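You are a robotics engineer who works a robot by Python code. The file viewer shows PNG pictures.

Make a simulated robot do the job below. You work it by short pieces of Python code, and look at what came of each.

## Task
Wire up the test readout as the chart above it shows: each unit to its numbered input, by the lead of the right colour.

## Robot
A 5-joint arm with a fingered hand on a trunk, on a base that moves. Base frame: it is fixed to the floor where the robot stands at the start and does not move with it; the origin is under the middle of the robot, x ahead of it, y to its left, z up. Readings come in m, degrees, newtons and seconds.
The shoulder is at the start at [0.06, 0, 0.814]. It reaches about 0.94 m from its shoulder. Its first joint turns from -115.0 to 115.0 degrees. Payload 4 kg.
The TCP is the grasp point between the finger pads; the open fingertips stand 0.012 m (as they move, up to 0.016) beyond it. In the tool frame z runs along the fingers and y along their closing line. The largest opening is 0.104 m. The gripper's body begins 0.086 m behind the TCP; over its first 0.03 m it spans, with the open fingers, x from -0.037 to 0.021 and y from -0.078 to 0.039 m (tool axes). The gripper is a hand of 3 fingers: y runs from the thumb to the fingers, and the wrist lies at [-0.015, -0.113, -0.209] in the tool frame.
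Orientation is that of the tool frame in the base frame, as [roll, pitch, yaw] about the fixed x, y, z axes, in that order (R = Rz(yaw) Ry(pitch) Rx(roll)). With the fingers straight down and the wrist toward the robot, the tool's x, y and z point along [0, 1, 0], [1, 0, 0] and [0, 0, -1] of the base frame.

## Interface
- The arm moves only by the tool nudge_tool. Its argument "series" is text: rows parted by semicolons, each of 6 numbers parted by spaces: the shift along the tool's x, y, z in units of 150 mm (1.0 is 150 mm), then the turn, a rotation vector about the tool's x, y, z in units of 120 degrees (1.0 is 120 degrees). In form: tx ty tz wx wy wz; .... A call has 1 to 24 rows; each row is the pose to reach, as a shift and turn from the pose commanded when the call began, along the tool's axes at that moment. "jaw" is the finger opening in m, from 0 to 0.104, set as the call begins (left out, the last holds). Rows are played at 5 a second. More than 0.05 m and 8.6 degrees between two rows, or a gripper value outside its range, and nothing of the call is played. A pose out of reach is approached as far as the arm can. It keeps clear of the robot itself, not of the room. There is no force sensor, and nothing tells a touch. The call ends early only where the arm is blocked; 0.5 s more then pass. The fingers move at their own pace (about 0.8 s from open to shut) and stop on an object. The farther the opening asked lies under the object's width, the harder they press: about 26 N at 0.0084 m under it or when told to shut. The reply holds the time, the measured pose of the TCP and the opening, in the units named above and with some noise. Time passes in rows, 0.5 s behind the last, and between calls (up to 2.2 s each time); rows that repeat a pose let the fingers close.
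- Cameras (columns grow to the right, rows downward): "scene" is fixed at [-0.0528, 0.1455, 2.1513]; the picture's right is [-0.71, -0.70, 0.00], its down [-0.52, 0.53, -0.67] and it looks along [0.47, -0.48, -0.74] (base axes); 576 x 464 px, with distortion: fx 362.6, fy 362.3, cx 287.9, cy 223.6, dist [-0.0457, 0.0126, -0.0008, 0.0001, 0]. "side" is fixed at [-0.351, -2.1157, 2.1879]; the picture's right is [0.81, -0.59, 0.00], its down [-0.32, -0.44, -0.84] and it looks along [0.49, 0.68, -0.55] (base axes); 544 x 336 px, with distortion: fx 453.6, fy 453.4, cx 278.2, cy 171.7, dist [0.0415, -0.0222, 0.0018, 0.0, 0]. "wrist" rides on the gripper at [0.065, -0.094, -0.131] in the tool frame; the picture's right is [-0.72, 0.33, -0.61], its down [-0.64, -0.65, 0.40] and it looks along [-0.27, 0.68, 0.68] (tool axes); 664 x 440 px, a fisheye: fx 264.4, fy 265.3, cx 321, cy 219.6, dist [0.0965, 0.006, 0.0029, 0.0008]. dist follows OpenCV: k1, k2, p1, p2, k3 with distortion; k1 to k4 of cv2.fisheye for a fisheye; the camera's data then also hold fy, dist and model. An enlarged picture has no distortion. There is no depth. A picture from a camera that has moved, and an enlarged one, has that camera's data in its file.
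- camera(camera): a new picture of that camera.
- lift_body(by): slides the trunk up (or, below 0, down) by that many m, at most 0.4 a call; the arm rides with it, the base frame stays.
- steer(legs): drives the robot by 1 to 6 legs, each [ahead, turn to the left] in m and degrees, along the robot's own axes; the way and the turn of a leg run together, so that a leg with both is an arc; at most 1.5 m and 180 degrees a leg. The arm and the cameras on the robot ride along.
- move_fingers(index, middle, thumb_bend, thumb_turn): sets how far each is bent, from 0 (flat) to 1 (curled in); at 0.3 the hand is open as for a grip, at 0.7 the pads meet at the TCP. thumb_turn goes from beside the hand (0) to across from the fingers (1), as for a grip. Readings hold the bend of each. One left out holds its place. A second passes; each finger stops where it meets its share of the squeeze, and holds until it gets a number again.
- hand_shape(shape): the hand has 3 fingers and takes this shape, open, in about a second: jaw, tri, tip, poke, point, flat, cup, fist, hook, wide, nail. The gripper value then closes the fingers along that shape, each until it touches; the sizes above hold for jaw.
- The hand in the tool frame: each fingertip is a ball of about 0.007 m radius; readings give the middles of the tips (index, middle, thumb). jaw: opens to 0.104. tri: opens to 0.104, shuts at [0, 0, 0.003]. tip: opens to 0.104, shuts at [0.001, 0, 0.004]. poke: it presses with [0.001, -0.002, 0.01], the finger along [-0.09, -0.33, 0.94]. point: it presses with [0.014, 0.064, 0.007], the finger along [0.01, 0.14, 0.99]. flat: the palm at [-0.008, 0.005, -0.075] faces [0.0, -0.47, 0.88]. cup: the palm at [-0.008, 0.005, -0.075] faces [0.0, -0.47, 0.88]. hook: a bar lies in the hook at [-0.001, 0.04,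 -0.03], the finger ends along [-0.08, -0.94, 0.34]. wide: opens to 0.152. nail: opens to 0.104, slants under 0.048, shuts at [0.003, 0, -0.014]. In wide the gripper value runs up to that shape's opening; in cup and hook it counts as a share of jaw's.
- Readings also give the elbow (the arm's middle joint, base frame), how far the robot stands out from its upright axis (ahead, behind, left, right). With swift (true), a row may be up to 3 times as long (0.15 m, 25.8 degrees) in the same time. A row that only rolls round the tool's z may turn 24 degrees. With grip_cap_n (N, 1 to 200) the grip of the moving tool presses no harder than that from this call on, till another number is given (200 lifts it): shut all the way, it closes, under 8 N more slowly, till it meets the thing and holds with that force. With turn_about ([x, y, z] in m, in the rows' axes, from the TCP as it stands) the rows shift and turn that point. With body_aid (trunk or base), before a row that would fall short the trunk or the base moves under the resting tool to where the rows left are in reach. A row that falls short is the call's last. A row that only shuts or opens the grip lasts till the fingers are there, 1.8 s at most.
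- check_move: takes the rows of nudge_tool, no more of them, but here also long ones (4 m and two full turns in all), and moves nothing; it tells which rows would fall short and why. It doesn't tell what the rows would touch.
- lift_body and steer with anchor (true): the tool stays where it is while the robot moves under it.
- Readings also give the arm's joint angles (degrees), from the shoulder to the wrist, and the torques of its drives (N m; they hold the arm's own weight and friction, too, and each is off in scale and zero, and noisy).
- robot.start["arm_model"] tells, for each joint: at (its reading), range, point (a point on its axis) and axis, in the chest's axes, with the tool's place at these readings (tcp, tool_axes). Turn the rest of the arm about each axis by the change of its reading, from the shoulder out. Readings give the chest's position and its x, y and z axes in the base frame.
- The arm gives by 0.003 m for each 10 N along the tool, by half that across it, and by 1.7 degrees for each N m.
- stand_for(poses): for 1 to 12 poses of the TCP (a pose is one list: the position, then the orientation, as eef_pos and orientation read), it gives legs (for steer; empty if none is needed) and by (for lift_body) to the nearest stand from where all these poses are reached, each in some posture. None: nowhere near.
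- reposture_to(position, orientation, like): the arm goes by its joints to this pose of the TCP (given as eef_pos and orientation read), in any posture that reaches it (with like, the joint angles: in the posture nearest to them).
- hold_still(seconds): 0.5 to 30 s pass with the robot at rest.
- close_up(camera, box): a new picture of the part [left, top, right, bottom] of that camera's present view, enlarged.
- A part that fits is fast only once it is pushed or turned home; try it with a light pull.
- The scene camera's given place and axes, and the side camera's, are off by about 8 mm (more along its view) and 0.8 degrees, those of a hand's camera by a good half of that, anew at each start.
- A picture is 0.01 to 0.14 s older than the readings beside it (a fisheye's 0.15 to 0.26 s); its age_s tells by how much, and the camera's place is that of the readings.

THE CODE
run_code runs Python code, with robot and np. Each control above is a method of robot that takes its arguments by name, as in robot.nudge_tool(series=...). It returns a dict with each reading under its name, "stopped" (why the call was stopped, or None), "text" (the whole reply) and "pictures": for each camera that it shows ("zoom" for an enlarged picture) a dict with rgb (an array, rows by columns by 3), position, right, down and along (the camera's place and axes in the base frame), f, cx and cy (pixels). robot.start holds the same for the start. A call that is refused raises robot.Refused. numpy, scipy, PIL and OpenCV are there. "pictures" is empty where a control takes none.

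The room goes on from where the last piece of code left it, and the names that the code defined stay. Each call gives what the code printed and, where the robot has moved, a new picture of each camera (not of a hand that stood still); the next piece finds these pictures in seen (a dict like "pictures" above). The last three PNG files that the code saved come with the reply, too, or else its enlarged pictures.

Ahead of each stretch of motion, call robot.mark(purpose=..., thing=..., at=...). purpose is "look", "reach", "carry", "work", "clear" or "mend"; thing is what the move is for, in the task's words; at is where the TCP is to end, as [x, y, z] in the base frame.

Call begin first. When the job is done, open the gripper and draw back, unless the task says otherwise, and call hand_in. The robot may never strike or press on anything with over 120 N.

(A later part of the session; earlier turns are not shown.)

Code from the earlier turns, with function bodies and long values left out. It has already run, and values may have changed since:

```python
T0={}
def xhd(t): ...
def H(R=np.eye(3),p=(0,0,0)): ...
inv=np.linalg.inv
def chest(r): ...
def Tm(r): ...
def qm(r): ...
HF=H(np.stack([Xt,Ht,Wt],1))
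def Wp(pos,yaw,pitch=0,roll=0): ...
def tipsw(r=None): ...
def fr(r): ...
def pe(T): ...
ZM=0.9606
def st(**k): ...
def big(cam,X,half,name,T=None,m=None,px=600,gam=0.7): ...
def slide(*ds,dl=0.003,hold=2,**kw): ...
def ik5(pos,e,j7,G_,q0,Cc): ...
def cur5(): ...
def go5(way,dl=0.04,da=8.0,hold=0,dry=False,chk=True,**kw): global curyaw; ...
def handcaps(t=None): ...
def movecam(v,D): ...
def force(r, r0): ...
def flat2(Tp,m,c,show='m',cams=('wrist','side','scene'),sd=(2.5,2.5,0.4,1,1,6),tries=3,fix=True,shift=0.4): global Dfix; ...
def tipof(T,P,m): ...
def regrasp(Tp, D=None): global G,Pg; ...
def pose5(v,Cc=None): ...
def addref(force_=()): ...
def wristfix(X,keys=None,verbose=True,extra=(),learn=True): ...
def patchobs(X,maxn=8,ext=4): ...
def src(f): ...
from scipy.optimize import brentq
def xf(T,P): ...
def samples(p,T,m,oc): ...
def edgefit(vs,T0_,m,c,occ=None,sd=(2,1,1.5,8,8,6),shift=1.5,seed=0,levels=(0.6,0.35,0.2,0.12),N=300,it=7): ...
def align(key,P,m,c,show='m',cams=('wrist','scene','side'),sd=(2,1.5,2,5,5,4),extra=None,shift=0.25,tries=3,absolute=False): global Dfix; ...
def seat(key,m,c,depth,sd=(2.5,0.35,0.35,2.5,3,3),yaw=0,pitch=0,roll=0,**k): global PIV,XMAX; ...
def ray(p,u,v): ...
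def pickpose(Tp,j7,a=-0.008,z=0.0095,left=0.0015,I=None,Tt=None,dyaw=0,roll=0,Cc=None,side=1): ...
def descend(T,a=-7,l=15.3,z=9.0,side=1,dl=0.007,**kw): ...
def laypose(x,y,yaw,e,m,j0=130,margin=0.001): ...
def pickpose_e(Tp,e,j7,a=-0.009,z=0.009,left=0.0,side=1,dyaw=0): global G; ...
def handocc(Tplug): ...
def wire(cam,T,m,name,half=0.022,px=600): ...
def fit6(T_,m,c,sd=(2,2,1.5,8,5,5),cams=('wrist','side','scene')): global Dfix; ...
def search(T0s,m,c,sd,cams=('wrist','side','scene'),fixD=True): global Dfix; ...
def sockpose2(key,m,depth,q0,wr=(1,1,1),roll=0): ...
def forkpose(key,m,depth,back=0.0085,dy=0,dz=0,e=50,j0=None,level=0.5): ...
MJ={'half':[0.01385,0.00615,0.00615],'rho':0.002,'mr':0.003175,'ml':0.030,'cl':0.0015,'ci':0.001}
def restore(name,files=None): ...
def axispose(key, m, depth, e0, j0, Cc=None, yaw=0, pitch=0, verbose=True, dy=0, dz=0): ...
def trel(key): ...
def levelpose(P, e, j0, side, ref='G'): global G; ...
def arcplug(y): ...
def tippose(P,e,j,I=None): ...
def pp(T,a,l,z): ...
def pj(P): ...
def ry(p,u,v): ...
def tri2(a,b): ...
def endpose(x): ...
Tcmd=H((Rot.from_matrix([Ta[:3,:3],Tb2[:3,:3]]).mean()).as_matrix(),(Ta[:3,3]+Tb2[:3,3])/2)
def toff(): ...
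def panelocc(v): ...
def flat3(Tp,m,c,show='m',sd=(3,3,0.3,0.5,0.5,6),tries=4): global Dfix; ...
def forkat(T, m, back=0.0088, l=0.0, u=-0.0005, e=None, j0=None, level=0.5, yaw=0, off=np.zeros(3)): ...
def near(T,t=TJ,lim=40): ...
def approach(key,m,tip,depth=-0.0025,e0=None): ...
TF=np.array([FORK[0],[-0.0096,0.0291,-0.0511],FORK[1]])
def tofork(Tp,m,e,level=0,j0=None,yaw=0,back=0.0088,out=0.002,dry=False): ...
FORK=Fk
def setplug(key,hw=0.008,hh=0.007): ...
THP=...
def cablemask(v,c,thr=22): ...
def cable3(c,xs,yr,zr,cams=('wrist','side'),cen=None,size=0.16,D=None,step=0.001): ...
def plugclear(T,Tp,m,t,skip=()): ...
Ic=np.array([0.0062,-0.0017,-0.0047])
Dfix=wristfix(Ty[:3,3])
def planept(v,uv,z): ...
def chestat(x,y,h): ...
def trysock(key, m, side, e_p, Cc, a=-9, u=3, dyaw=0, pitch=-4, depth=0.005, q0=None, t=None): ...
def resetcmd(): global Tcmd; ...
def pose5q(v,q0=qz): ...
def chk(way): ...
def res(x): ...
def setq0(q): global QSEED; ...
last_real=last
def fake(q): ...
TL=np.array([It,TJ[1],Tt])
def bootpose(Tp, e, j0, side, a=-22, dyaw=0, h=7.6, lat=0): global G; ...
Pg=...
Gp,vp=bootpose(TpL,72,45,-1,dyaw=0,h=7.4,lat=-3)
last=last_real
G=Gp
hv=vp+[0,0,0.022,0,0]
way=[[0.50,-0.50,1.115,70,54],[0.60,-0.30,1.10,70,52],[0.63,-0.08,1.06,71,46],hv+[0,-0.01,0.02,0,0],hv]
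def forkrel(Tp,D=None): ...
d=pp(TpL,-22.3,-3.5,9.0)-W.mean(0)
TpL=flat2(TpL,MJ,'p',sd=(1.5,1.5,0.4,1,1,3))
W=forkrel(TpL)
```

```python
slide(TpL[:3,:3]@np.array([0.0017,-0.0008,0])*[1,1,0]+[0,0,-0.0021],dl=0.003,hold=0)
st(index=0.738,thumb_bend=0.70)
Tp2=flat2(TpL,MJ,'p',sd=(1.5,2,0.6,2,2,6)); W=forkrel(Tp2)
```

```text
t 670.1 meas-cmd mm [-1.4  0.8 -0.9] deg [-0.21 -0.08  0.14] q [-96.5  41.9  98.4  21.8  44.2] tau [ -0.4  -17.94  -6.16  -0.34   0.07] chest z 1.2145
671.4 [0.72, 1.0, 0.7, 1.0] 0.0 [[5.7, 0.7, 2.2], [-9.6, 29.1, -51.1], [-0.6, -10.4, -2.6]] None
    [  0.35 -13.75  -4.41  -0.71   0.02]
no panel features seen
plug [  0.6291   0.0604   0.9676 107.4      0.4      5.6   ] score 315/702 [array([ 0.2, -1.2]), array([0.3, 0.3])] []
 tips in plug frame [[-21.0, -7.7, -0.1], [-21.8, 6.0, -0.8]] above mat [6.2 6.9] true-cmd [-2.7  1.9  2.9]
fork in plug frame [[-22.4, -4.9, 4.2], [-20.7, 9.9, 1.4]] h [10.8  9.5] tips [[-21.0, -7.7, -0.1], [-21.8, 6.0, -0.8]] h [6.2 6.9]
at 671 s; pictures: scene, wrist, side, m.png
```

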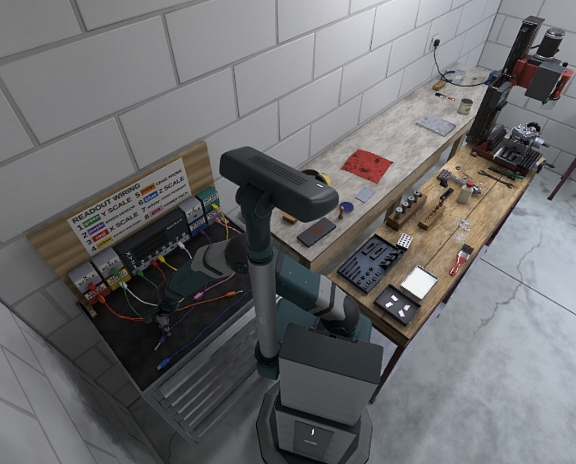

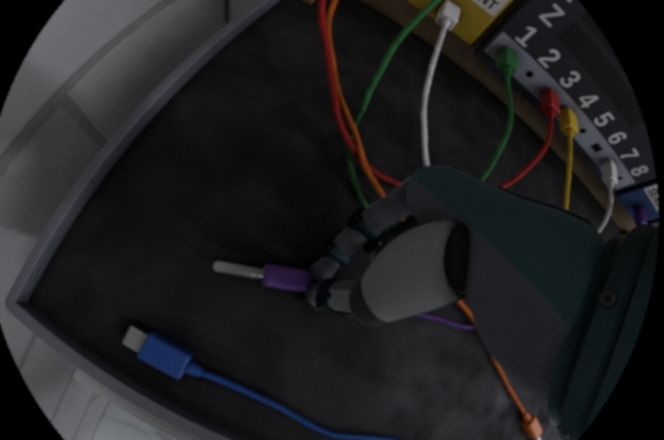

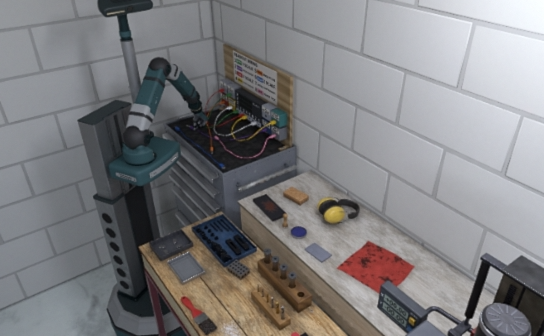

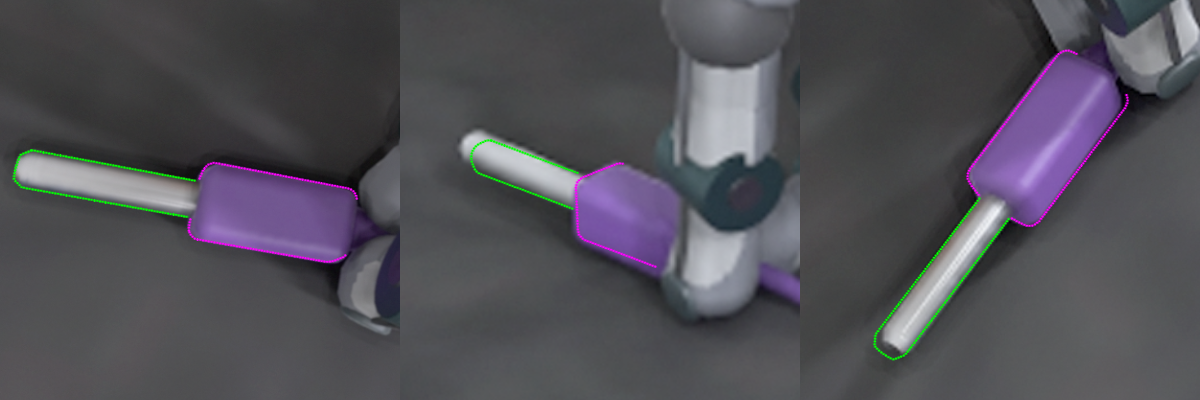

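```python
regrasp(Tp2,Dfix)
robot.mark(purpose='carry',thing='purple lead to input 2',at=[0.826,-0.051,1.03])
slide([0.001,-0.002,0.010],[0.004,-0.004,0.014],dl=0.006,hold=1); fr(last)
T,tip,P=align('2',Pg,MJ,'p',cams=('wrist','side','scene'),sd=(2,1.5,3,6,12,10),tries=4)
```

```text
w in plug frame [ 0.099 -0.386 -0.917] pinch a,u [-21.4  -0.4]
t 673.2 meas-cmd mm [-1.9  1.9 -1.3] deg [-0.32 -0.17  0.02] q [-95.8  39.2  98.4  24.4  43.5] tau [ -0.05 -17.74  -5.9   -0.47   0.02] chest z 1.2134
673.2 [0.7, 1.0, 0.7, 1.0] 0.0028 [[7.4, 4.0, 7.3], [-9.6, 29.1, -51.1], [-0.5, -8.7, -2.8]] None
no panel features seen
tip-socket mm [-264.7  155.5  -64.1] ypr [98.   1.5  5.4] score 251/560 in G [ 0.0288 -0.0027 -0.0194 -9.5    -0.     -0.    ] others [(251, [-264.7, 155.5, -64.2], [97.9, 1.6, 5.9]), (249, [-264.7, 155.5, -64.1], [97.8, 1.7, 5.0])]
at 673 s; pictures: scene, wrist, side, m.png
```

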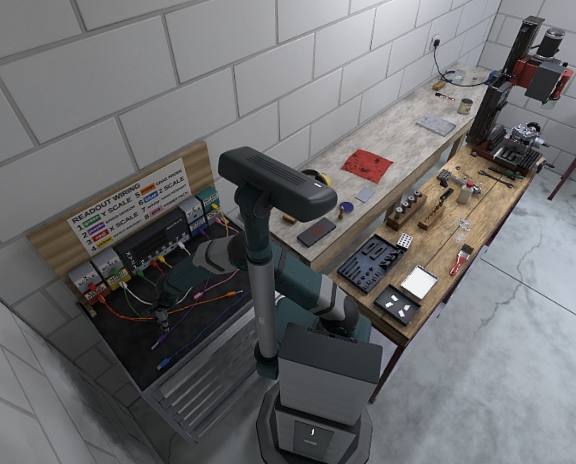

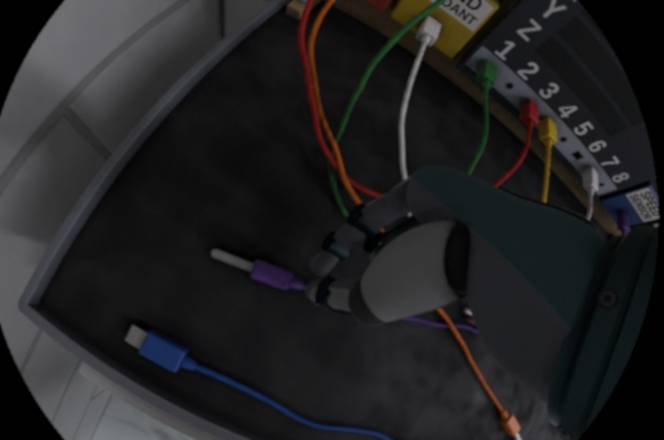

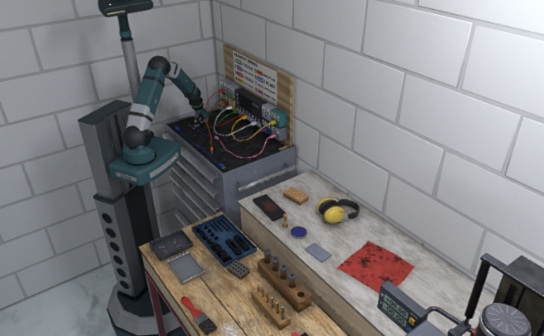

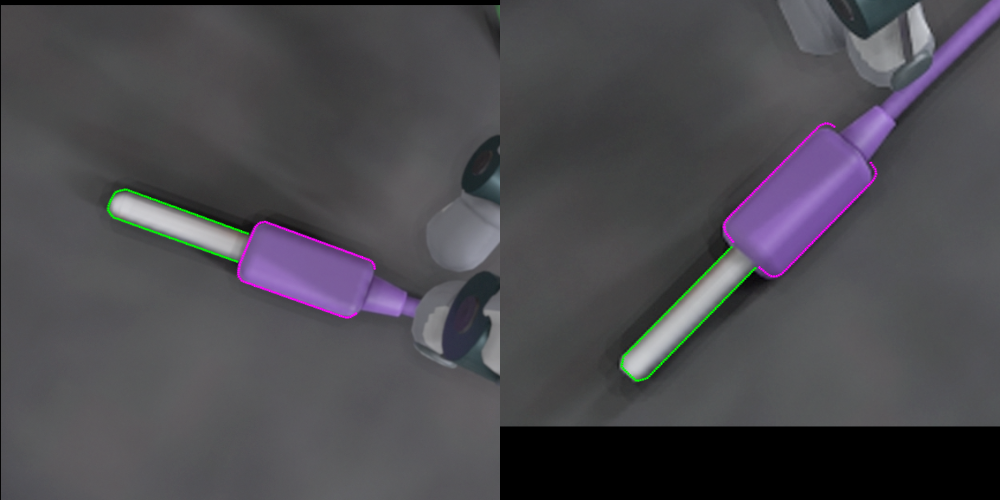

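```python
TpL=flat2(Wp(T[:3,3]*[1,1,0]+[0,0,ZM+0.0061],98),MJ,'p',sd=(1.5,1.5,0.4,1,1,3))
for e in (54,58,61,64):
    Gp,v=levelpose(pp(TpL,-10.5,-14,9),e,60,-1,'I'); G=Gp; T=pose5(v); gy=pe(T@G)[3]; print('e',e,np.round(v,4),'pinch normal',gy,'stagger',round(pe(TpL)[3]-gy,1))
    Tpl=TpL@H(p=[0,-0.0045,0]); G=inv(T)@Tpl@H(p=[-0.008,0,0.003]); Pg=H(p=[0.008,0,-0.003]); print('    tips',np.round(xf(inv(Tpl)@T@HF,TL[[0,2]])*1000,1).tolist())
    for d in (0.010,0.017):
        vv,T=axispose('2',MJ,d,75,110,verbose=False); print('   ',d,np.round(vv,4),pe(T@G@Pg)[3:],near(T,TL,14))
```

```text
no panel features seen
plug [ 0.6334  0.0615  0.9667 98.1     0.4     1.7   ] score 381/745 [array([-0. , -0.3]), array([-0.8,  0.5])] []
 tips in plug frame [[-25.5, -15.8, 16.4], [-30.3, 1.0, 21.0]] above mat [22.2 27.3] true-cmd [-1.9  1.9 -1.3]
e 54 [ 0.6345  0.0575  0.9696 54.     70.8553] pinch normal 72.5 stagger 25.6
    tips [[-11.0, -11.7, -0.0], [-2.1, 8.5, -1.0]]
    0.01 [  0.8502  -0.0526   1.0324  72.9402 161.6147] [ 0.   0.  41.2] {'boot3': (11.5, 'idxtip'), 'plug1': (9.8, 'thumbtip'), 'boot1': (12.5, 'thumbtip')}
    0.017 [  0.8572  -0.0526   1.0324  72.9681 161.3779] [ 0.   0.  41.2] {'plug3': (10.0, 'idxtip'), 'boot3': (7.8, 'idxtip'), 'plug1': (8.0, 'thumbtip'), 'boot1': (12.5, 'thumbtip')}
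e 58 [ 0.6341  0.0563  0.9696 58.     64.8797] pinch normal 77.4 stagger 20.7
    tips [[-11.1, -11.6, -0.1], [-4.0, 9.3, -1.0]]
    0.01 [  0.8502  -0.0524   1.0325  74.6927 154.0411] [ 0.   0.  36.6] {'boot3': (9.9, 'idxtip'), 'plug1': (9.9, 'thumbtip'), 'boot1': (11.5, 'thumbtip')}
    0.017 [  0.8572  -0.0524   1.0325  74.7166 153.811 ] [ 0.   0.  36.6] {'plug3': (9.2, 'idxtip'), 'boot3': (5.3, 'idx2'), 'plug1': (7.3, 'thumbtip'), 'boot1': (11.5, 'thumbtip')}
e 61 [ 0.6339  0.055   0.9696 61.     58.9878] pinch normal 82.5 stagger 15.6
    tips [[-11.2, -11.6, -0.1], [-5.9, 9.9, -1.0]]
    0.01 [  0.8502  -0.0522   1.0326  76.0292 146.9297] [-0.   0.  33.2] {'boot3': (8.2, 'idxtip'), 'plug1': (10.4, 'thumbtip'), 'boot1': (10.8, 'thumbtip')}
    0.017 [  0.8572  -0.0522   1.0326  76.05   146.7055] [-0.   0.  33.1] {'plug3': (8.3, 'idxtip'), 'boot3': (3.0, 'idx2'), 'plug1': (7.0, 'thumbtip'), 'boot1': (10.8, 'thumbtip')}
e 64 [ 0.6338  0.0531  0.9696 64.     50.9836] pinch normal 89.7 stagger 8.4
    tips [[-11.2, -11.6, -0.1], [-8.7, 10.4, -0.9]]
    0.01 [  0.8502  -0.0521   1.0327  77.3698 137.6009] [-0.   0.  29.7] {'plug3': (13.5, 'idxtip'), 'boot3': (5.7, 'idx2'), 'plug1': (11.9, 'thumbtip'), 'boot1': (10.5, 'thumbtip')}
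    0.017 [  0.8572  -0.0521   1.0327  77.3875 137.384 ] [-0.   0.  29.7] {'boot4': (11.9, 'idx1'), 'plug3': (6.9, 'idxtip'), 'boot3': (0.3, 'idx2'), 'plug1': (7.5, 'thumbtip'), 'boot1': (10.1, 'thumbtip')}
at 673 s; pictures: m.png
```

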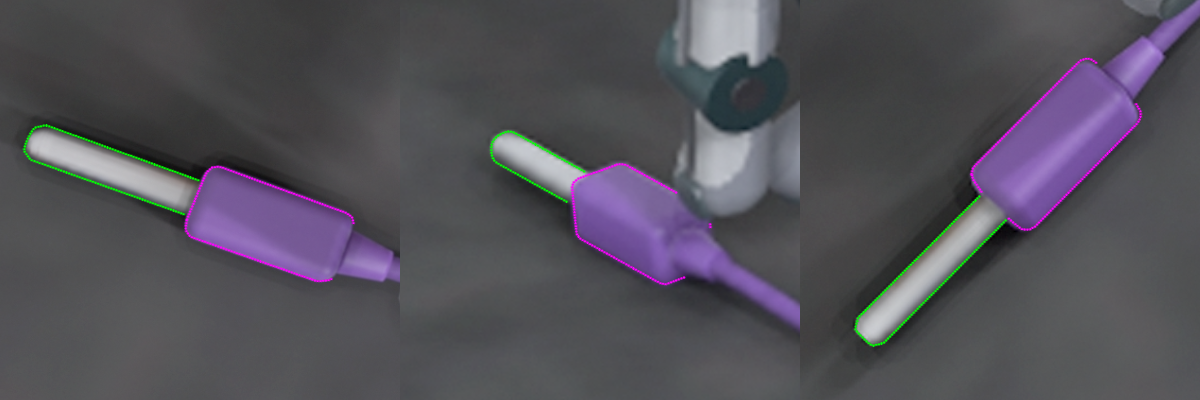

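```python
robot.mark(purpose='mend',thing='purple lead, free plug (new grip on its body)',at=[0.634,0.055,0.97])
st(index=0.755,thumb_bend=0.47)
off=toff(); print(off*1000); off[2]*=0.5
Gp,v=levelpose(pp(TpL,-10.5,-15,9.3)-off,61,60,-1,'I'); G=Gp
v2=v+np.r_[TpL[:3,1]*0.0015*[1,1,0],0,0]
go5([v+[0,0,0.012,2,-3],v+[0,0,0.001,0,0],v2],dl=0.008,da=6,chk=False,hold=0,grip_cap_n=16); fr(last)
Tp2=flat2(TpL,MJ,'p',sd=(1.5,1.5,0.4,1,1,4))
```

```text
674.4 [0.75, 1.0, 0.52, 1.0] 0.0212 [[6.0, -0.8, -4.9], [-9.6, 29.1, -51.1], [0.2, -32.8, -21.1]] None
    [ -0.42 -18.3   -6.11  -0.38   0.07]
[-1.9851  1.8233 -1.5433]
clear mm {'panel': (np.float64(172.7), 'palm', 0), 'board': (np.float64(218.7), 'palm', 0), 'mat': (np.float64(3.2), 'idxtip', 74), 'footR': (np.float64(445.3), 'palm', 72), 'rimR': (np.float64(406.6), 'wrist', 74), 'plug4': (np.float64(178.0), 'palm', 0), 'plug7': (np.float64(239.7), 'palm', 0), 'plugPOWER': (np.float64(395.3), 'wrist', 0), 'boot7': (np.float64(236.6), 'palm', 0), 'boot4': (np.float64(171.9), 'palm', 0), 'plug3': (np.float64(163.3), 'palm', 0), 'boot3': (np.float64(156.0), 'palm', 0), 'plug1': (np.float64(147.2), 'palm', 0), 'boot1': (np.float64(137.4), 'palm', 0), 'bootPOWER': (np.float64(394.6), 'wrist', 0), 'plugSPEED': (np.float64(321.8), 'palm', 0), 'bootSPEED': (np.float64(320.9), 'palm', 0), 'plugROT': (np.float64(383.9), 'wrist', 0), 'bootROT': (np.float64(382.5), 'wrist', 0)}
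t 675.9 meas-cmd mm [-0.8 -0.5 -1.4] deg [-0.13  0.08  0.31] q [-96.7  40.3 106.5   4.3  58.7] tau [ -0.22 -17.75  -5.7   -0.63   0.  ] chest z 1.2134
675.9 [0.75, 1.0, 0.52, 1.0] 0.0203 [[6.0, -0.8, -4.9], [-9.6, 29.1, -51.1], [0.1, -31.9, -20.7]] None
no panel features seen
plug [ 0.6347  0.0609  0.966  98.      1.8     2.4   ] score 302/589 [array([-0.1, -0.1]), array([-0.7,  1. ])] []
 tips in plug frame [[-11.4, -13.5, 3.5], [-2.4, 20.6, 6.0]] above mat [ 8.7 12.4] true-cmd [-0.9 -0.6 -1.4]
at 676 s; pictures: scene, wrist, side, m.png
```

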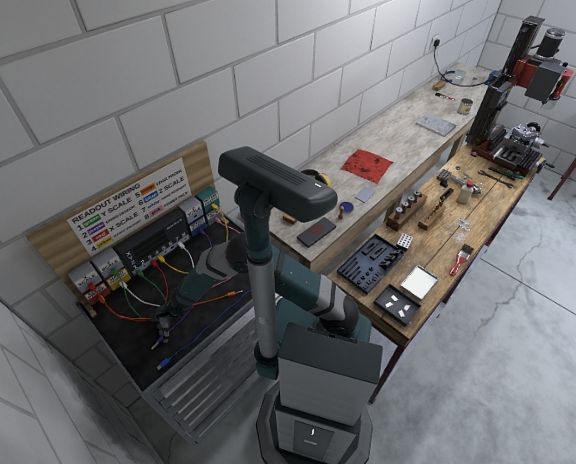

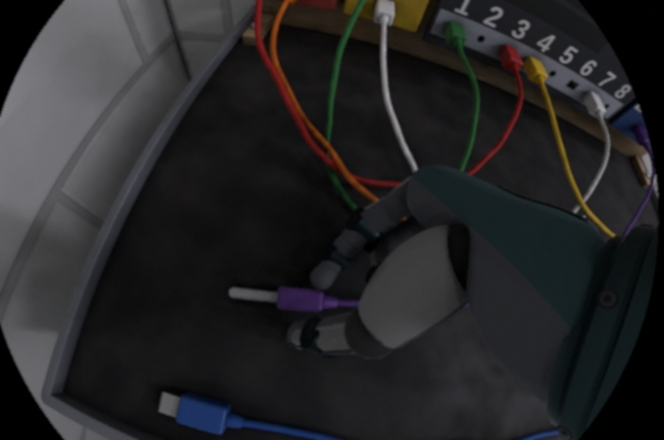

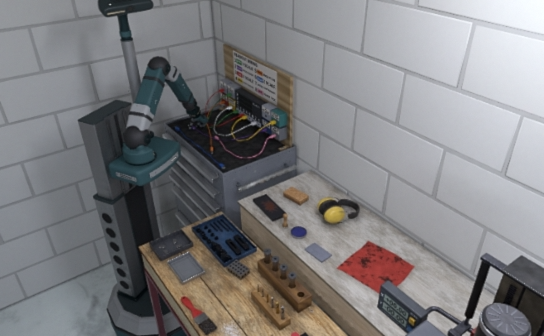

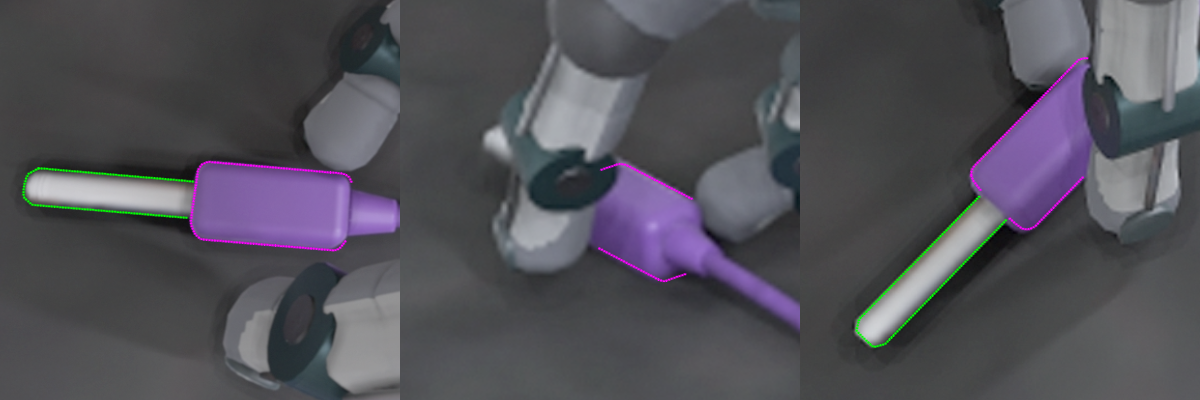

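```python
slide(Tp2[:3,:3]@np.array([0.0016,0.0007,0])*[1,1,0]+[0,0,0.0007],dl=0.003,hold=0)
st(index=0.757,thumb_bend=0.66)
Tp2=flat2(Tp2,MJ,'p',sd=(2,2.5,0.8,3,3,8),tries=4)
```

```text
t 676.5 meas-cmd mm [-1.1  0.6 -0.9] deg [-0.16 -0.01  0.47] q [-96.9  40.2 106.5   4.4  58.8] tau [ -0.86 -17.21  -5.07  -0.67   0.08] chest z 1.2134
677.8 [0.74, 1.0, 0.69, 1.0] 0.0075 [[4.3, -0.6, -2.3], [-9.6, 29.1, -51.1], [-2.5, -19.8, -10.0]] None
    [  0.05 -15.99  -4.67  -0.29  -0.02]
no panel features seen
plug [ 0.6375  0.0624  0.9658 98.2    -0.3     4.5   ] score 301/525 [array([ 0.2, -0.2]), array([0.4, 0.1])] []
 tips in plug frame [[-8.6, -9.8, 3.8], [-5.1, 11.5, 1.2]] above mat [8.2 7.3] true-cmd [-1.7  2.3  0.2]
at 678 s; pictures: scene, wrist, side, m.png
```

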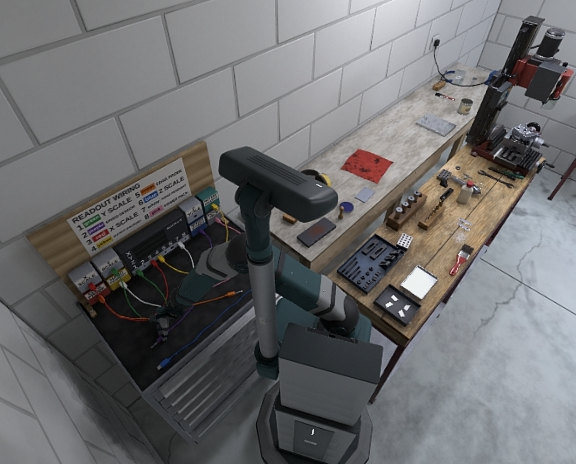

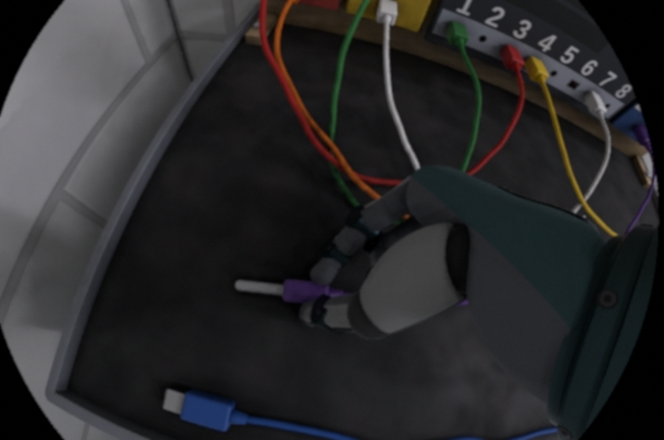

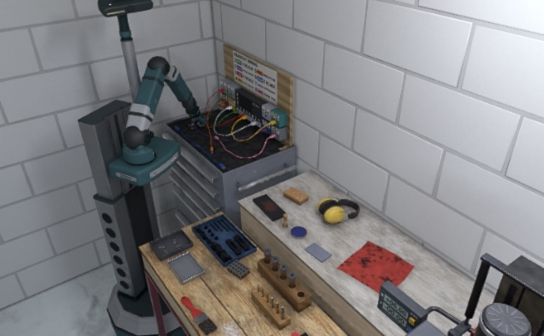

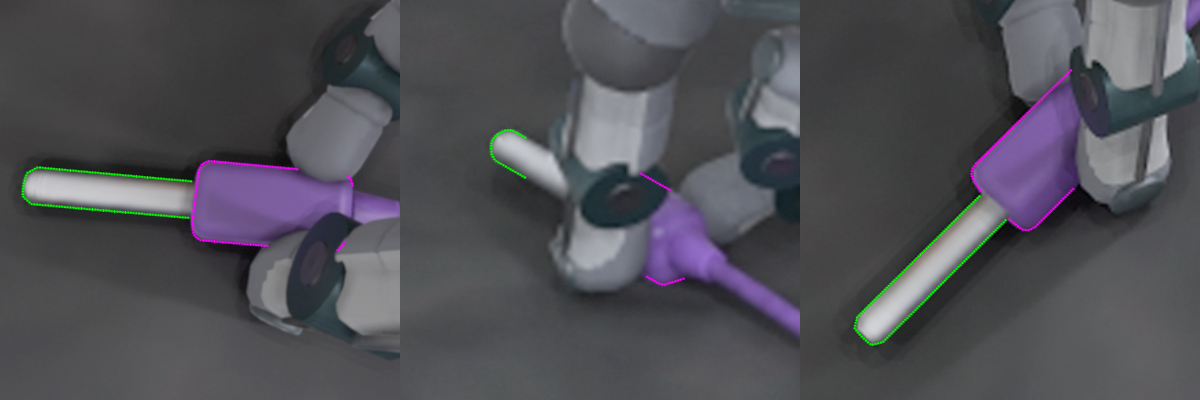

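```python
regrasp(Tp2,Dfix)
vs_,Ts_=axispose('2',MJ,-0.008,77,135)
c5=cur5()
way=[c5+[0.002,-0.003,0.022,0,0],[0.655,0.015,1.04,65,68],[0.71,-0.04,1.075,71,100],[0.785,-0.052,1.072,vs_[3]-1,vs_[4]-6],vs_+[-0.008,0,0.024,0,0]]
robot.mark(purpose='carry',thing='purple lead to input 2',at=[float(x) for x in Ts_[:3,3]])
go5(way,dl=0.022,da=6,hold=1,chk=False); fr(last)
T,tip,P=align('2',Pg,MJ,'p',cams=('wrist','side','scene'),sd=(2,1.5,2,6,10,6),tries=4)
```

```text
w in plug frame [ 0.216 -0.496 -0.841] pinch a,u [-6.9  2.5]
[  0.8334  -0.052    1.0322  76.5807 146.6938] q [-83.4  48.3  75.7  42.6 146.7] plug [-0.   0.  35.5] err 0.0 {'panel': (37.3, 'cam'), 'plug4': (42.7, 'idx2'), 'boot4': (36.7, 'idx2'), 'plug3': (27.9, 'idxtip'), 'boot3': (20.2, 'idxtip'), 'plug1': (24.3, 'thumbtip'), 'boot1': (18.4, 'thumbtip')}
clear mm {'panel': (np.float64(56.9), 'thumbtip', 124), 'board': (np.float64(84.3), 'cam', 124), 'mat': (np.float64(-0.9), 'thumbtip', 0), 'footR': (np.float64(321.2), 'palm', 124), 'rimR': (np.float64(330.8), 'palm', 92), 'plug4': (np.float64(50.0), 'idx2', 124), 'plug7': (np.float64(110.4), 'idx1', 124), 'plugPOWER': (np.float64(263.0), 'palm', 124), 'boot7': (np.float64(108.1), 'idx1', 124), 'boot4': (np.float64(44.7), 'idx2', 124), 'plug3': (np.float64(37.7), 'idxtip', 124), 'boot3': (np.float64(31.2), 'idxtip', 124), 'plug1': (np.float64(38.7), 'thumbtip', 124), 'boot1': (np.float64(34.7), 'thumbtip', 124), 'bootPOWER': (np.float64(264.6), 'palm', 124), 'plugSPEED': (np.float64(187.8), 'palm', 124), 'bootSPEED': (np.float64(188.4), 'palm', 124), 'plugROT': (np.float64(257.2), 'palm', 124), 'bootROT': (np.float64(258.1), 'palm', 124)}
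t 682.5 meas-cmd mm [-2.5  1.   0.3] deg [0.08 0.11 0.25] q [-83.8  44.7  78.   43.9 146.8] tau [ -0.38 -20.84  -6.82  -0.36   0.  ] chest z 1.2134
682.5 [0.73, 1.0, 0.66, 1.0] 0.0071 [[3.6, 2.1, 0.1], [-9.6, 29.1, -51.1], [2.1, -18.0, -7.7]] None
wristfix [-0.13 -0.3   0.14  0.05 -0.19  0.09] 2(-0.0,-0.1) 5(-0.1,0.1) 6(-0.1,0.0) d3(0.1,0.3) xz(0.1,0.2) d4(0.1,-0.2) xx(-0.1,-0.1) d5(0.0,-0.1) d6(0.1,0.0)
tip-socket mm [-20.5 -12.3  11. ] ypr [-13.9  12.7  42.7] score 174/466 in G [  0.0073  -0.0045  -0.004  -19.1      2.2      8.3   ] others []
at 682 s; pictures: scene, wrist, side, m.png
```

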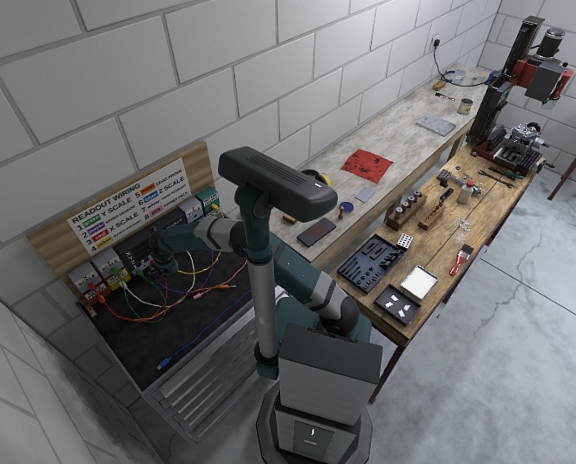

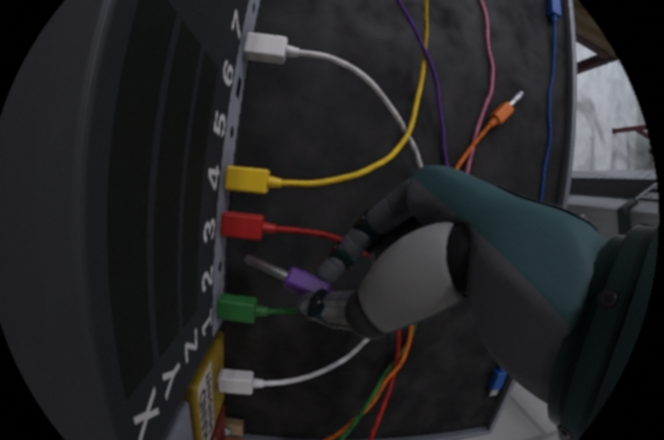

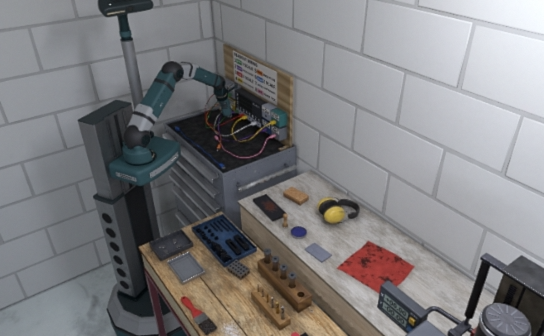

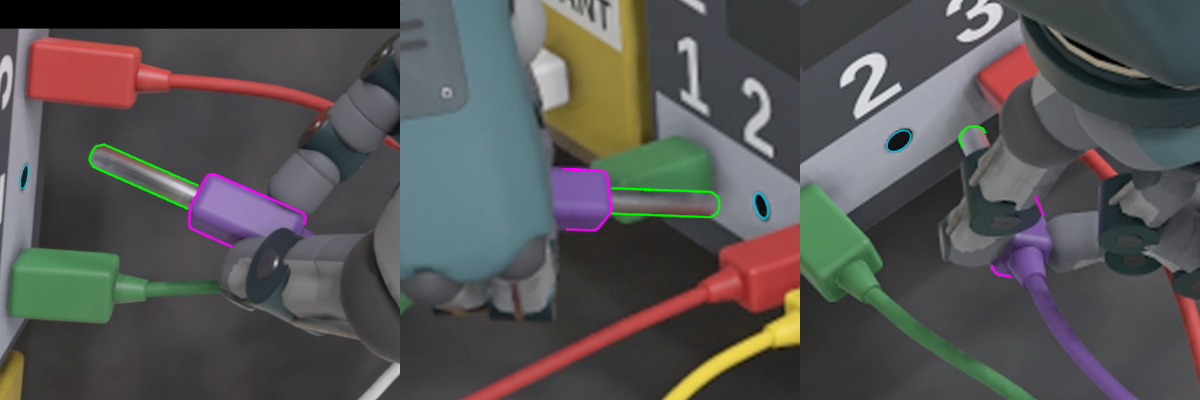

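```python
Pg=P; tcur=xhd(last['fingertips']); print(np.round(xf(inv(G@Pg),np.array(last['fingertips']))*1000,1).tolist())
for d in (-0.003,0.006,0.010,0.014,0.017):
    for pt in (0,6):
        vv,T=axispose('2',MJ,d,75,125,verbose=False,pitch=pt); print('   ',d,pt,np.round(vv,4),pe(T@G@Pg)[3:],near(T,tcur,14))
W=handcaps(); print({k:np.round((xf(T@HF,np.array(W[k][:2]))-T0['2'])*1000).tolist() for k in ('idxtip','idx2','idx1','thumbtip')})
```

```text
[[-7.5, -10.7, 5.1], [-47.0, -7.1, 49.1], [-6.2, 10.5, 1.6]]
    -0.003 0 [  0.8367  -0.0512   1.0342  64.8159 130.3708] [ 0.   0.  43.3] {'boot3': (10.8, 'idx2')}
    -0.003 6 [  0.8374  -0.051    1.0396  71.2389 130.2226] [ 0.  6. 41.] {'boot3': (10.7, 'idx2')}
    0.006 0 [  0.8457  -0.0512   1.0342  64.8634 130.0686] [ 0.   0.  43.2] {'boot4': (12.7, 'idx1'), 'plug3': (12.0, 'idxtip'), 'boot3': (2.3, 'idx2')}
    0.006 6 [  0.8464  -0.051    1.0396  71.2745 129.9229] [ 0.   6.  40.9] {'boot4': (12.5, 'idx1'), 'plug3': (12.2, 'idxtip'), 'boot3': (1.7, 'idx2')}
    0.01 0 [  0.8497  -0.0512   1.0342  64.8839 129.9368] [ 0.   0.  43.1] {'boot4': (9.3, 'idx1'), 'plug3': (8.1, 'idxtip'), 'boot3': (-1.0, 'idx2'), 'plug1': (12.4, 'thumbtip'), 'boot1': (13.6, 'thumbtip')}
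    0.01 6 [  0.8504  -0.051    1.0396  71.2899 129.7921] [ 0.   6.  40.9] {'boot4': (9.0, 'idx1'), 'plug3': (8.3, 'idxtip'), 'boot3': (-2.2, 'idx2'), 'plug1': (12.4, 'thumbtip')}
    0.014 0 [  0.8537  -0.0512   1.0342  64.9041 129.8066] [ 0.   0.  43.1] {'plug4': (13.8, 'idx1'), 'boot4': (6.1, 'idx1'), 'plug3': (4.1, 'idxtip'), 'boot3': (-3.1, 'idx2'), 'plug1': (10.3, 'thumbtip'), 'boot1': (13.5, 'thumbtip')}
    0.014 6 [  0.8544  -0.051    1.0396  71.305  129.6629] [ 0.   6.  40.8] {'plug4': (13.9, 'idx1'), 'boot4': (5.7, 'idx1'), 'plug3': (4.4, 'idxtip'), 'boot3': (-5.9, 'idx2'), 'plug1': (10.6, 'thumbtip')}
    0.017 0 [  0.8567  -0.0512   1.0342  64.9189 129.7098] [ 0.  0. 43.] {'plug4': (10.9, 'idx1'), 'boot4': (4.1, 'idx1'), 'plug3': (1.1, 'idxtip'), 'boot3': (-3.6, 'idx2'), 'plug1': (9.2, 'thumbtip'), 'boot1': (13.5, 'thumbtip')}
    0.017 6 [  0.8574  -0.051    1.0396  71.3161 129.567 ] [ 0.   6.  40.8] {'plug4': (10.9, 'idx1'), 'boot4': (3.6, 'idx1'), 'plug3': (1.4, 'idxtip'), 'boot3': (-6.9, 'idx2'), 'plug1': (9.7, 'thumbtip')}
{'idxtip': [[-34.0, -11.0, 2.0], [-37.0, -26.0, -1.0]], 'idx2': [[-37.0, -26.0, -1.0], [-47.0, -49.0, 2.0]], 'idx1': [[-47.0, -49.0, 2.0], [-66.0, -81.0, 30.0]], 'thumbtip': [[-32.0, 7.0, 13.0], [-39.0, 2.0, 34.0]]}
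at 682 s; pictures: none, as the robot has not moved
```

```python
def approach2(key,m,tip,depth,pitch=0,yaw=0,via=None,dl=0.005,da=3):
    off=tipof(Tcmd,Pg,m)-T0[key]-tip; c5=cur5()
    v,T=axispose(key,m,depth+off[0],c5[3],c5[4],dy=off[1],dz=off[2],pitch=pitch,yaw=yaw); print('cmd-true',np.round(off*1000,1))
    way=[v] if via is None else [v+np.r_[via,0,0],v]
    go5(way,dl=dl,da=da,hold=1,chk=False); fr(last)
rfree=last
approach2('2',MJ,tip,-0.003,pitch=8,via=[-0.006,0,0.006],da=4)
T,tip,P=align('2',Pg,MJ,'p',cams=('wrist','side','scene'),sd=(1.5,1.2,1.5,5,5,5),tries=4); print('F',force(last,rfree))
```

```text
[  0.8404  -0.052    1.0409  73.4046 129.9326] q [-82.1  47.7  75.9  39.8 129.9] plug [ 0.   8.  40.2] err 0.0 {'panel': (38.2, 'cam'), 'plug4': (27.2, 'idx2'), 'boot4': (17.9, 'idx1'), 'plug3': (18.2, 'idxtip'), 'boot3': (8.0, 'idx2'), 'plug1': (19.8, 'thumbtip'), 'boot1': (18.0, 'thumbtip')}
cmd-true [ 2.6 -1.  -0.5]
clear mm {'panel': (np.float64(38.2), 'cam', 49), 'board': (np.float64(67.4), 'cam', 49), 'mat': (np.float64(62.8), 'idx2', 49), 'footR': (np.float64(299.5), 'palm', 49), 'rimR': (np.float64(320.1), 'palm', 49), 'plug4': (np.float64(27.2), 'idx2', 49), 'plug7': (np.float64(80.1), 'idx1', 49), 'plugPOWER': (np.float64(242.2), 'palm', 49), 'boot7': (np.float64(78.6), 'idx1', 49), 'boot4': (np.float64(17.9), 'idx1', 49), 'plug3': (np.float64(18.2), 'idxtip', 49), 'boot3': (np.float64(8.0), 'idx2', 49), 'plug1': (np.float64(19.8), 'thumbtip', 49), 'boot1': (np.float64(18.0), 'thumbtip', 49), 'bootPOWER': (np.float64(244.7), 'palm', 49), 'plugSPEED': (np.float64(163.3), 'palm', 49), 'bootSPEED': (np.float64(165.1), 'palm', 49), 'plugROT': (np.float64(239.7), 'palm', 49), 'bootROT': (np.float64(242.0), 'palm', 49)}
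t 684.3 meas-cmd mm [-0.8  2.8  0.6] deg [-0.01  0.06  0.17] q [-82.3  47.6  76.   39.8 129.9] tau [ -0.05 -20.87  -7.08  -0.51   0.03] chest z 1.2134
684.3 [0.73, 1.0, 0.66, 1.0] 0.007 [[3.6, 2.1, 0.1], [-9.6, 29.1, -51.1], [2.1, -18.0, -7.7]] None
no panel features seen
tip-socket mm [-0.4  0.4  1.7] ypr [-0.4  6.  42.4] score 135/296 in G [  0.0077  -0.0055  -0.0033 -18.5      0.2     10.6   ] others [(133, [-0.9, 0.7, 0.3], [-0.1, 7.9, 43.4]), (132, [-0.9, 0.7, 0.4], [-0.1, 7.8, 43.4])]
F [-0.9  0.1  0.1]
at 684 s; pictures: scene, wrist, side, m.png
```

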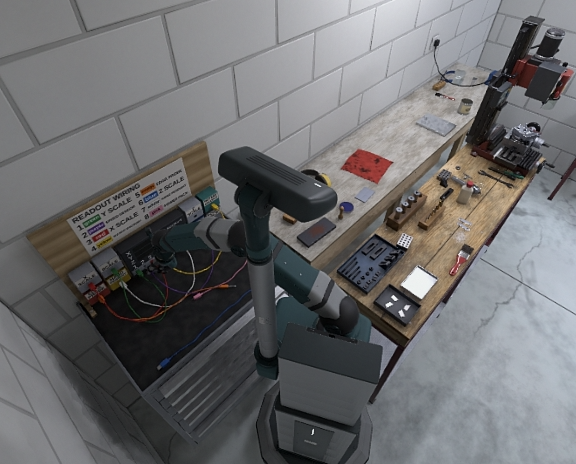

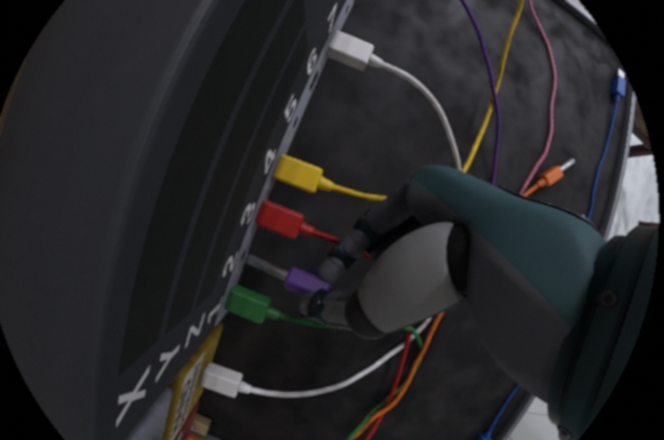

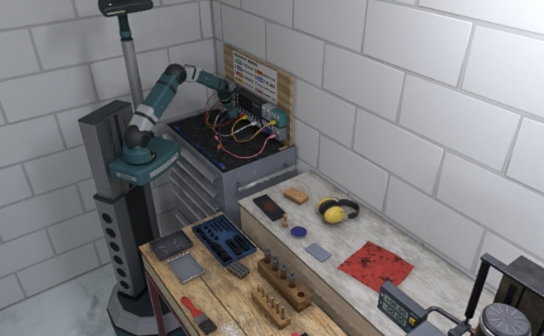

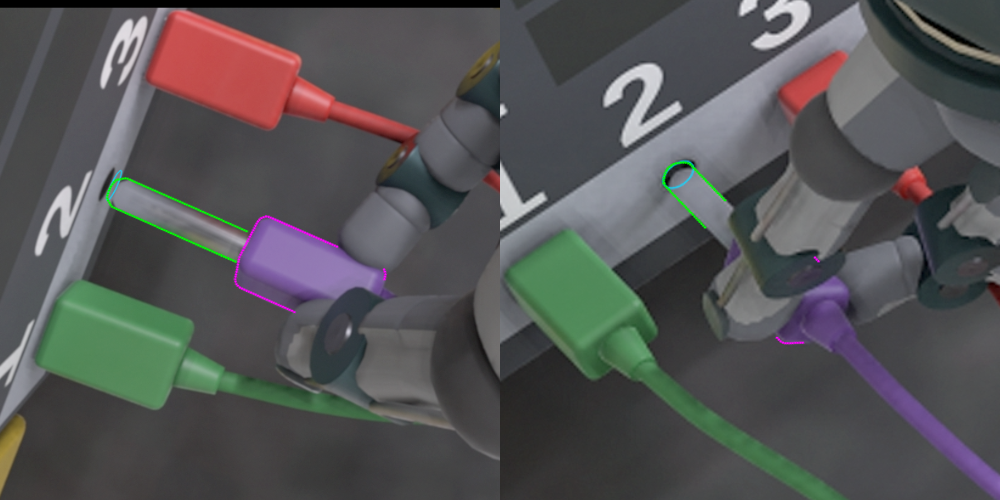

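```python
Pg=P; rfree=last
robot.mark(purpose='work',thing='purple plug into input 2',at=[float(x) for x in Tcmd[:3,3]+[0.015,0,-0.005]])
slide([0.005,-0.0003,-0.0007],[0.005,0,-0.0015],dl=0.0025,hold=1); fr(last); print('F',force(last,rfree))
T,tip,P=seat('2',MJ,'p',0.008,pitch=5,roll=42,cams=('wrist','scene'),sd=(3,0.6,0.6,3,4,4))
q=big('wrist',T0['2']+[-0.03,-0.015,0],0.04,'b1')
```

```text
t 685.8 meas-cmd mm [-2.2  1.8  0.5] deg [-0.14 -0.    0.05] q [-82.   49.2  73.6  40.7 129.7] tau [  0.49 -21.45  -7.48  -0.83   0.09] chest z 1.2134
685.8 [0.73, 1.0, 0.66, 1.0] 0.007 [[3.6, 2.1, 0.1], [-9.6, 29.1, -51.1], [2.1, -18.0, -7.7]] None
F [-1.6  0.2 -0.1]
no panel features seen
tip-socket mm [ 6.4 -0.7 -1.4] ypr [ 0.1  6.4 43.1] score 85/216 in G [  0.0059  -0.0054  -0.0037 -18.2      0.8     11.3   ] others []
 tips in plug frame [[-6.4, -9.0, 5.3], [-45.0, -2.3, 49.9], [-4.8, 12.0, 0.7]] (np.float64(31.9), 'cam', 0)
at 686 s; pictures: scene, wrist, side, m.png, b1.png
```

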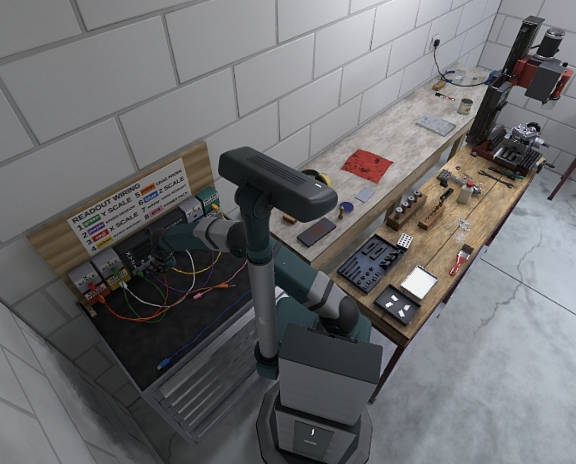

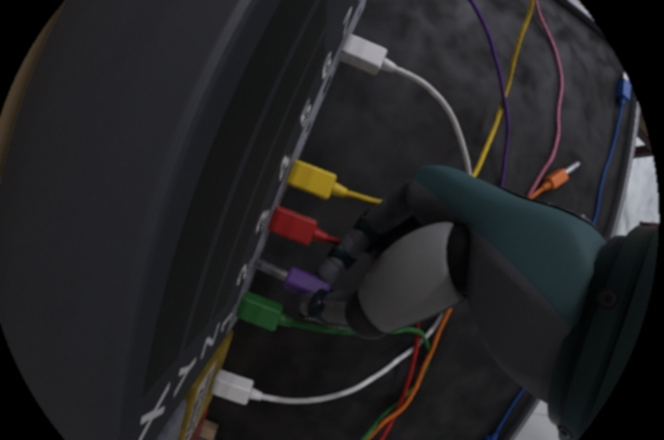

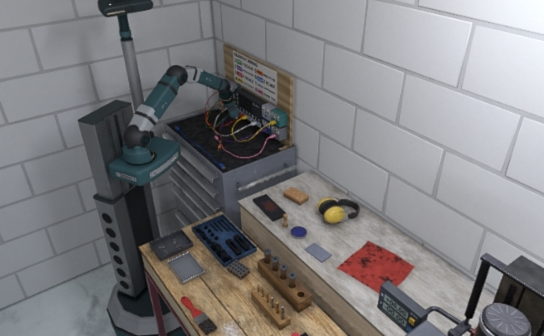

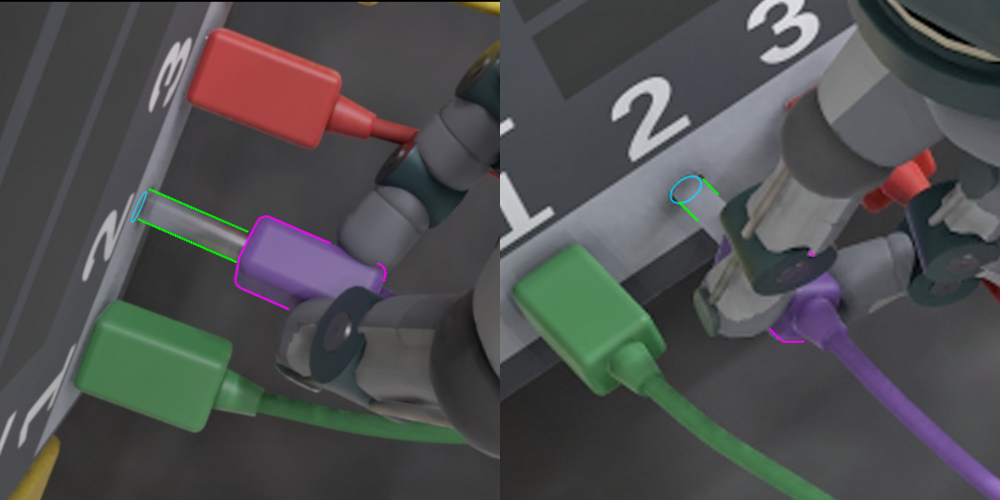

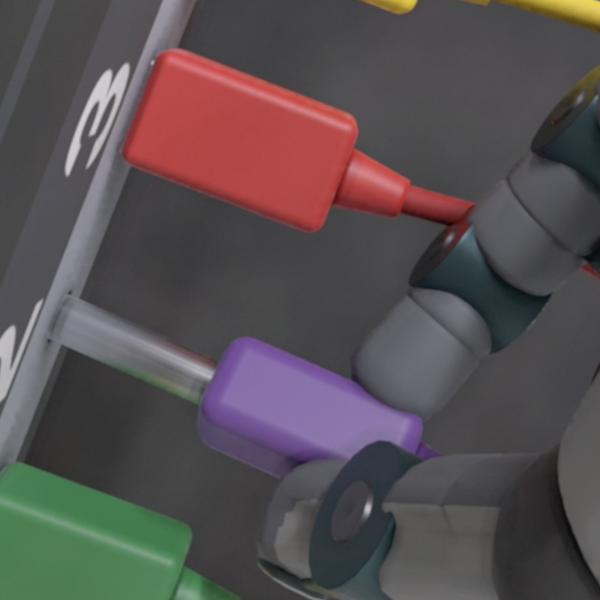

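```python
slide([0.006,0.0005,-0.002],dl=0.002,hold=1); fr(last); print('F',force(last,rfree))
T,tip,P=seat('2',MJ,'p',0.012,pitch=4,roll=42,cams=('wrist','scene'),sd=(3,0.6,0.6,3,4,4))
q=big('wrist',T0['2']+[-0.03,-0.015,0],0.04,'b1')
```

```text
t 687.0 meas-cmd mm [-6.5  1.4  0.5] deg [-0.06  0.18  0.15] q [-81.9  50.1  72.2  41.3 129.6] tau [  2.2  -22.46 -10.62  -2.33   0.14] chest z 1.2145
687.0 [0.73, 1.0, 0.66, 1.0] 0.0071 [[2.2, 2.0, 0.5], [-9.6, 29.1, -51.1], [-0.1, -17.5, -8.4]] None
F [-8.4 -0.6 -0.9]
no panel features seen
tip-socket mm [ 9.8 -0.2 -0.7] ypr [ 0.2  2.5 42.2] score 95/233 in G [  0.0074  -0.0057  -0.0039 -16.1     -2.6     10.4   ] others []
 tips in plug frame [[-9.2, -9.0, 4.8], [-44.0, -1.2, 52.4], [-8.1, 12.2, 1.3]] (np.float64(28.8), 'cam', 0)
at 687 s; pictures: scene, wrist, side, m.png, b1.png
```

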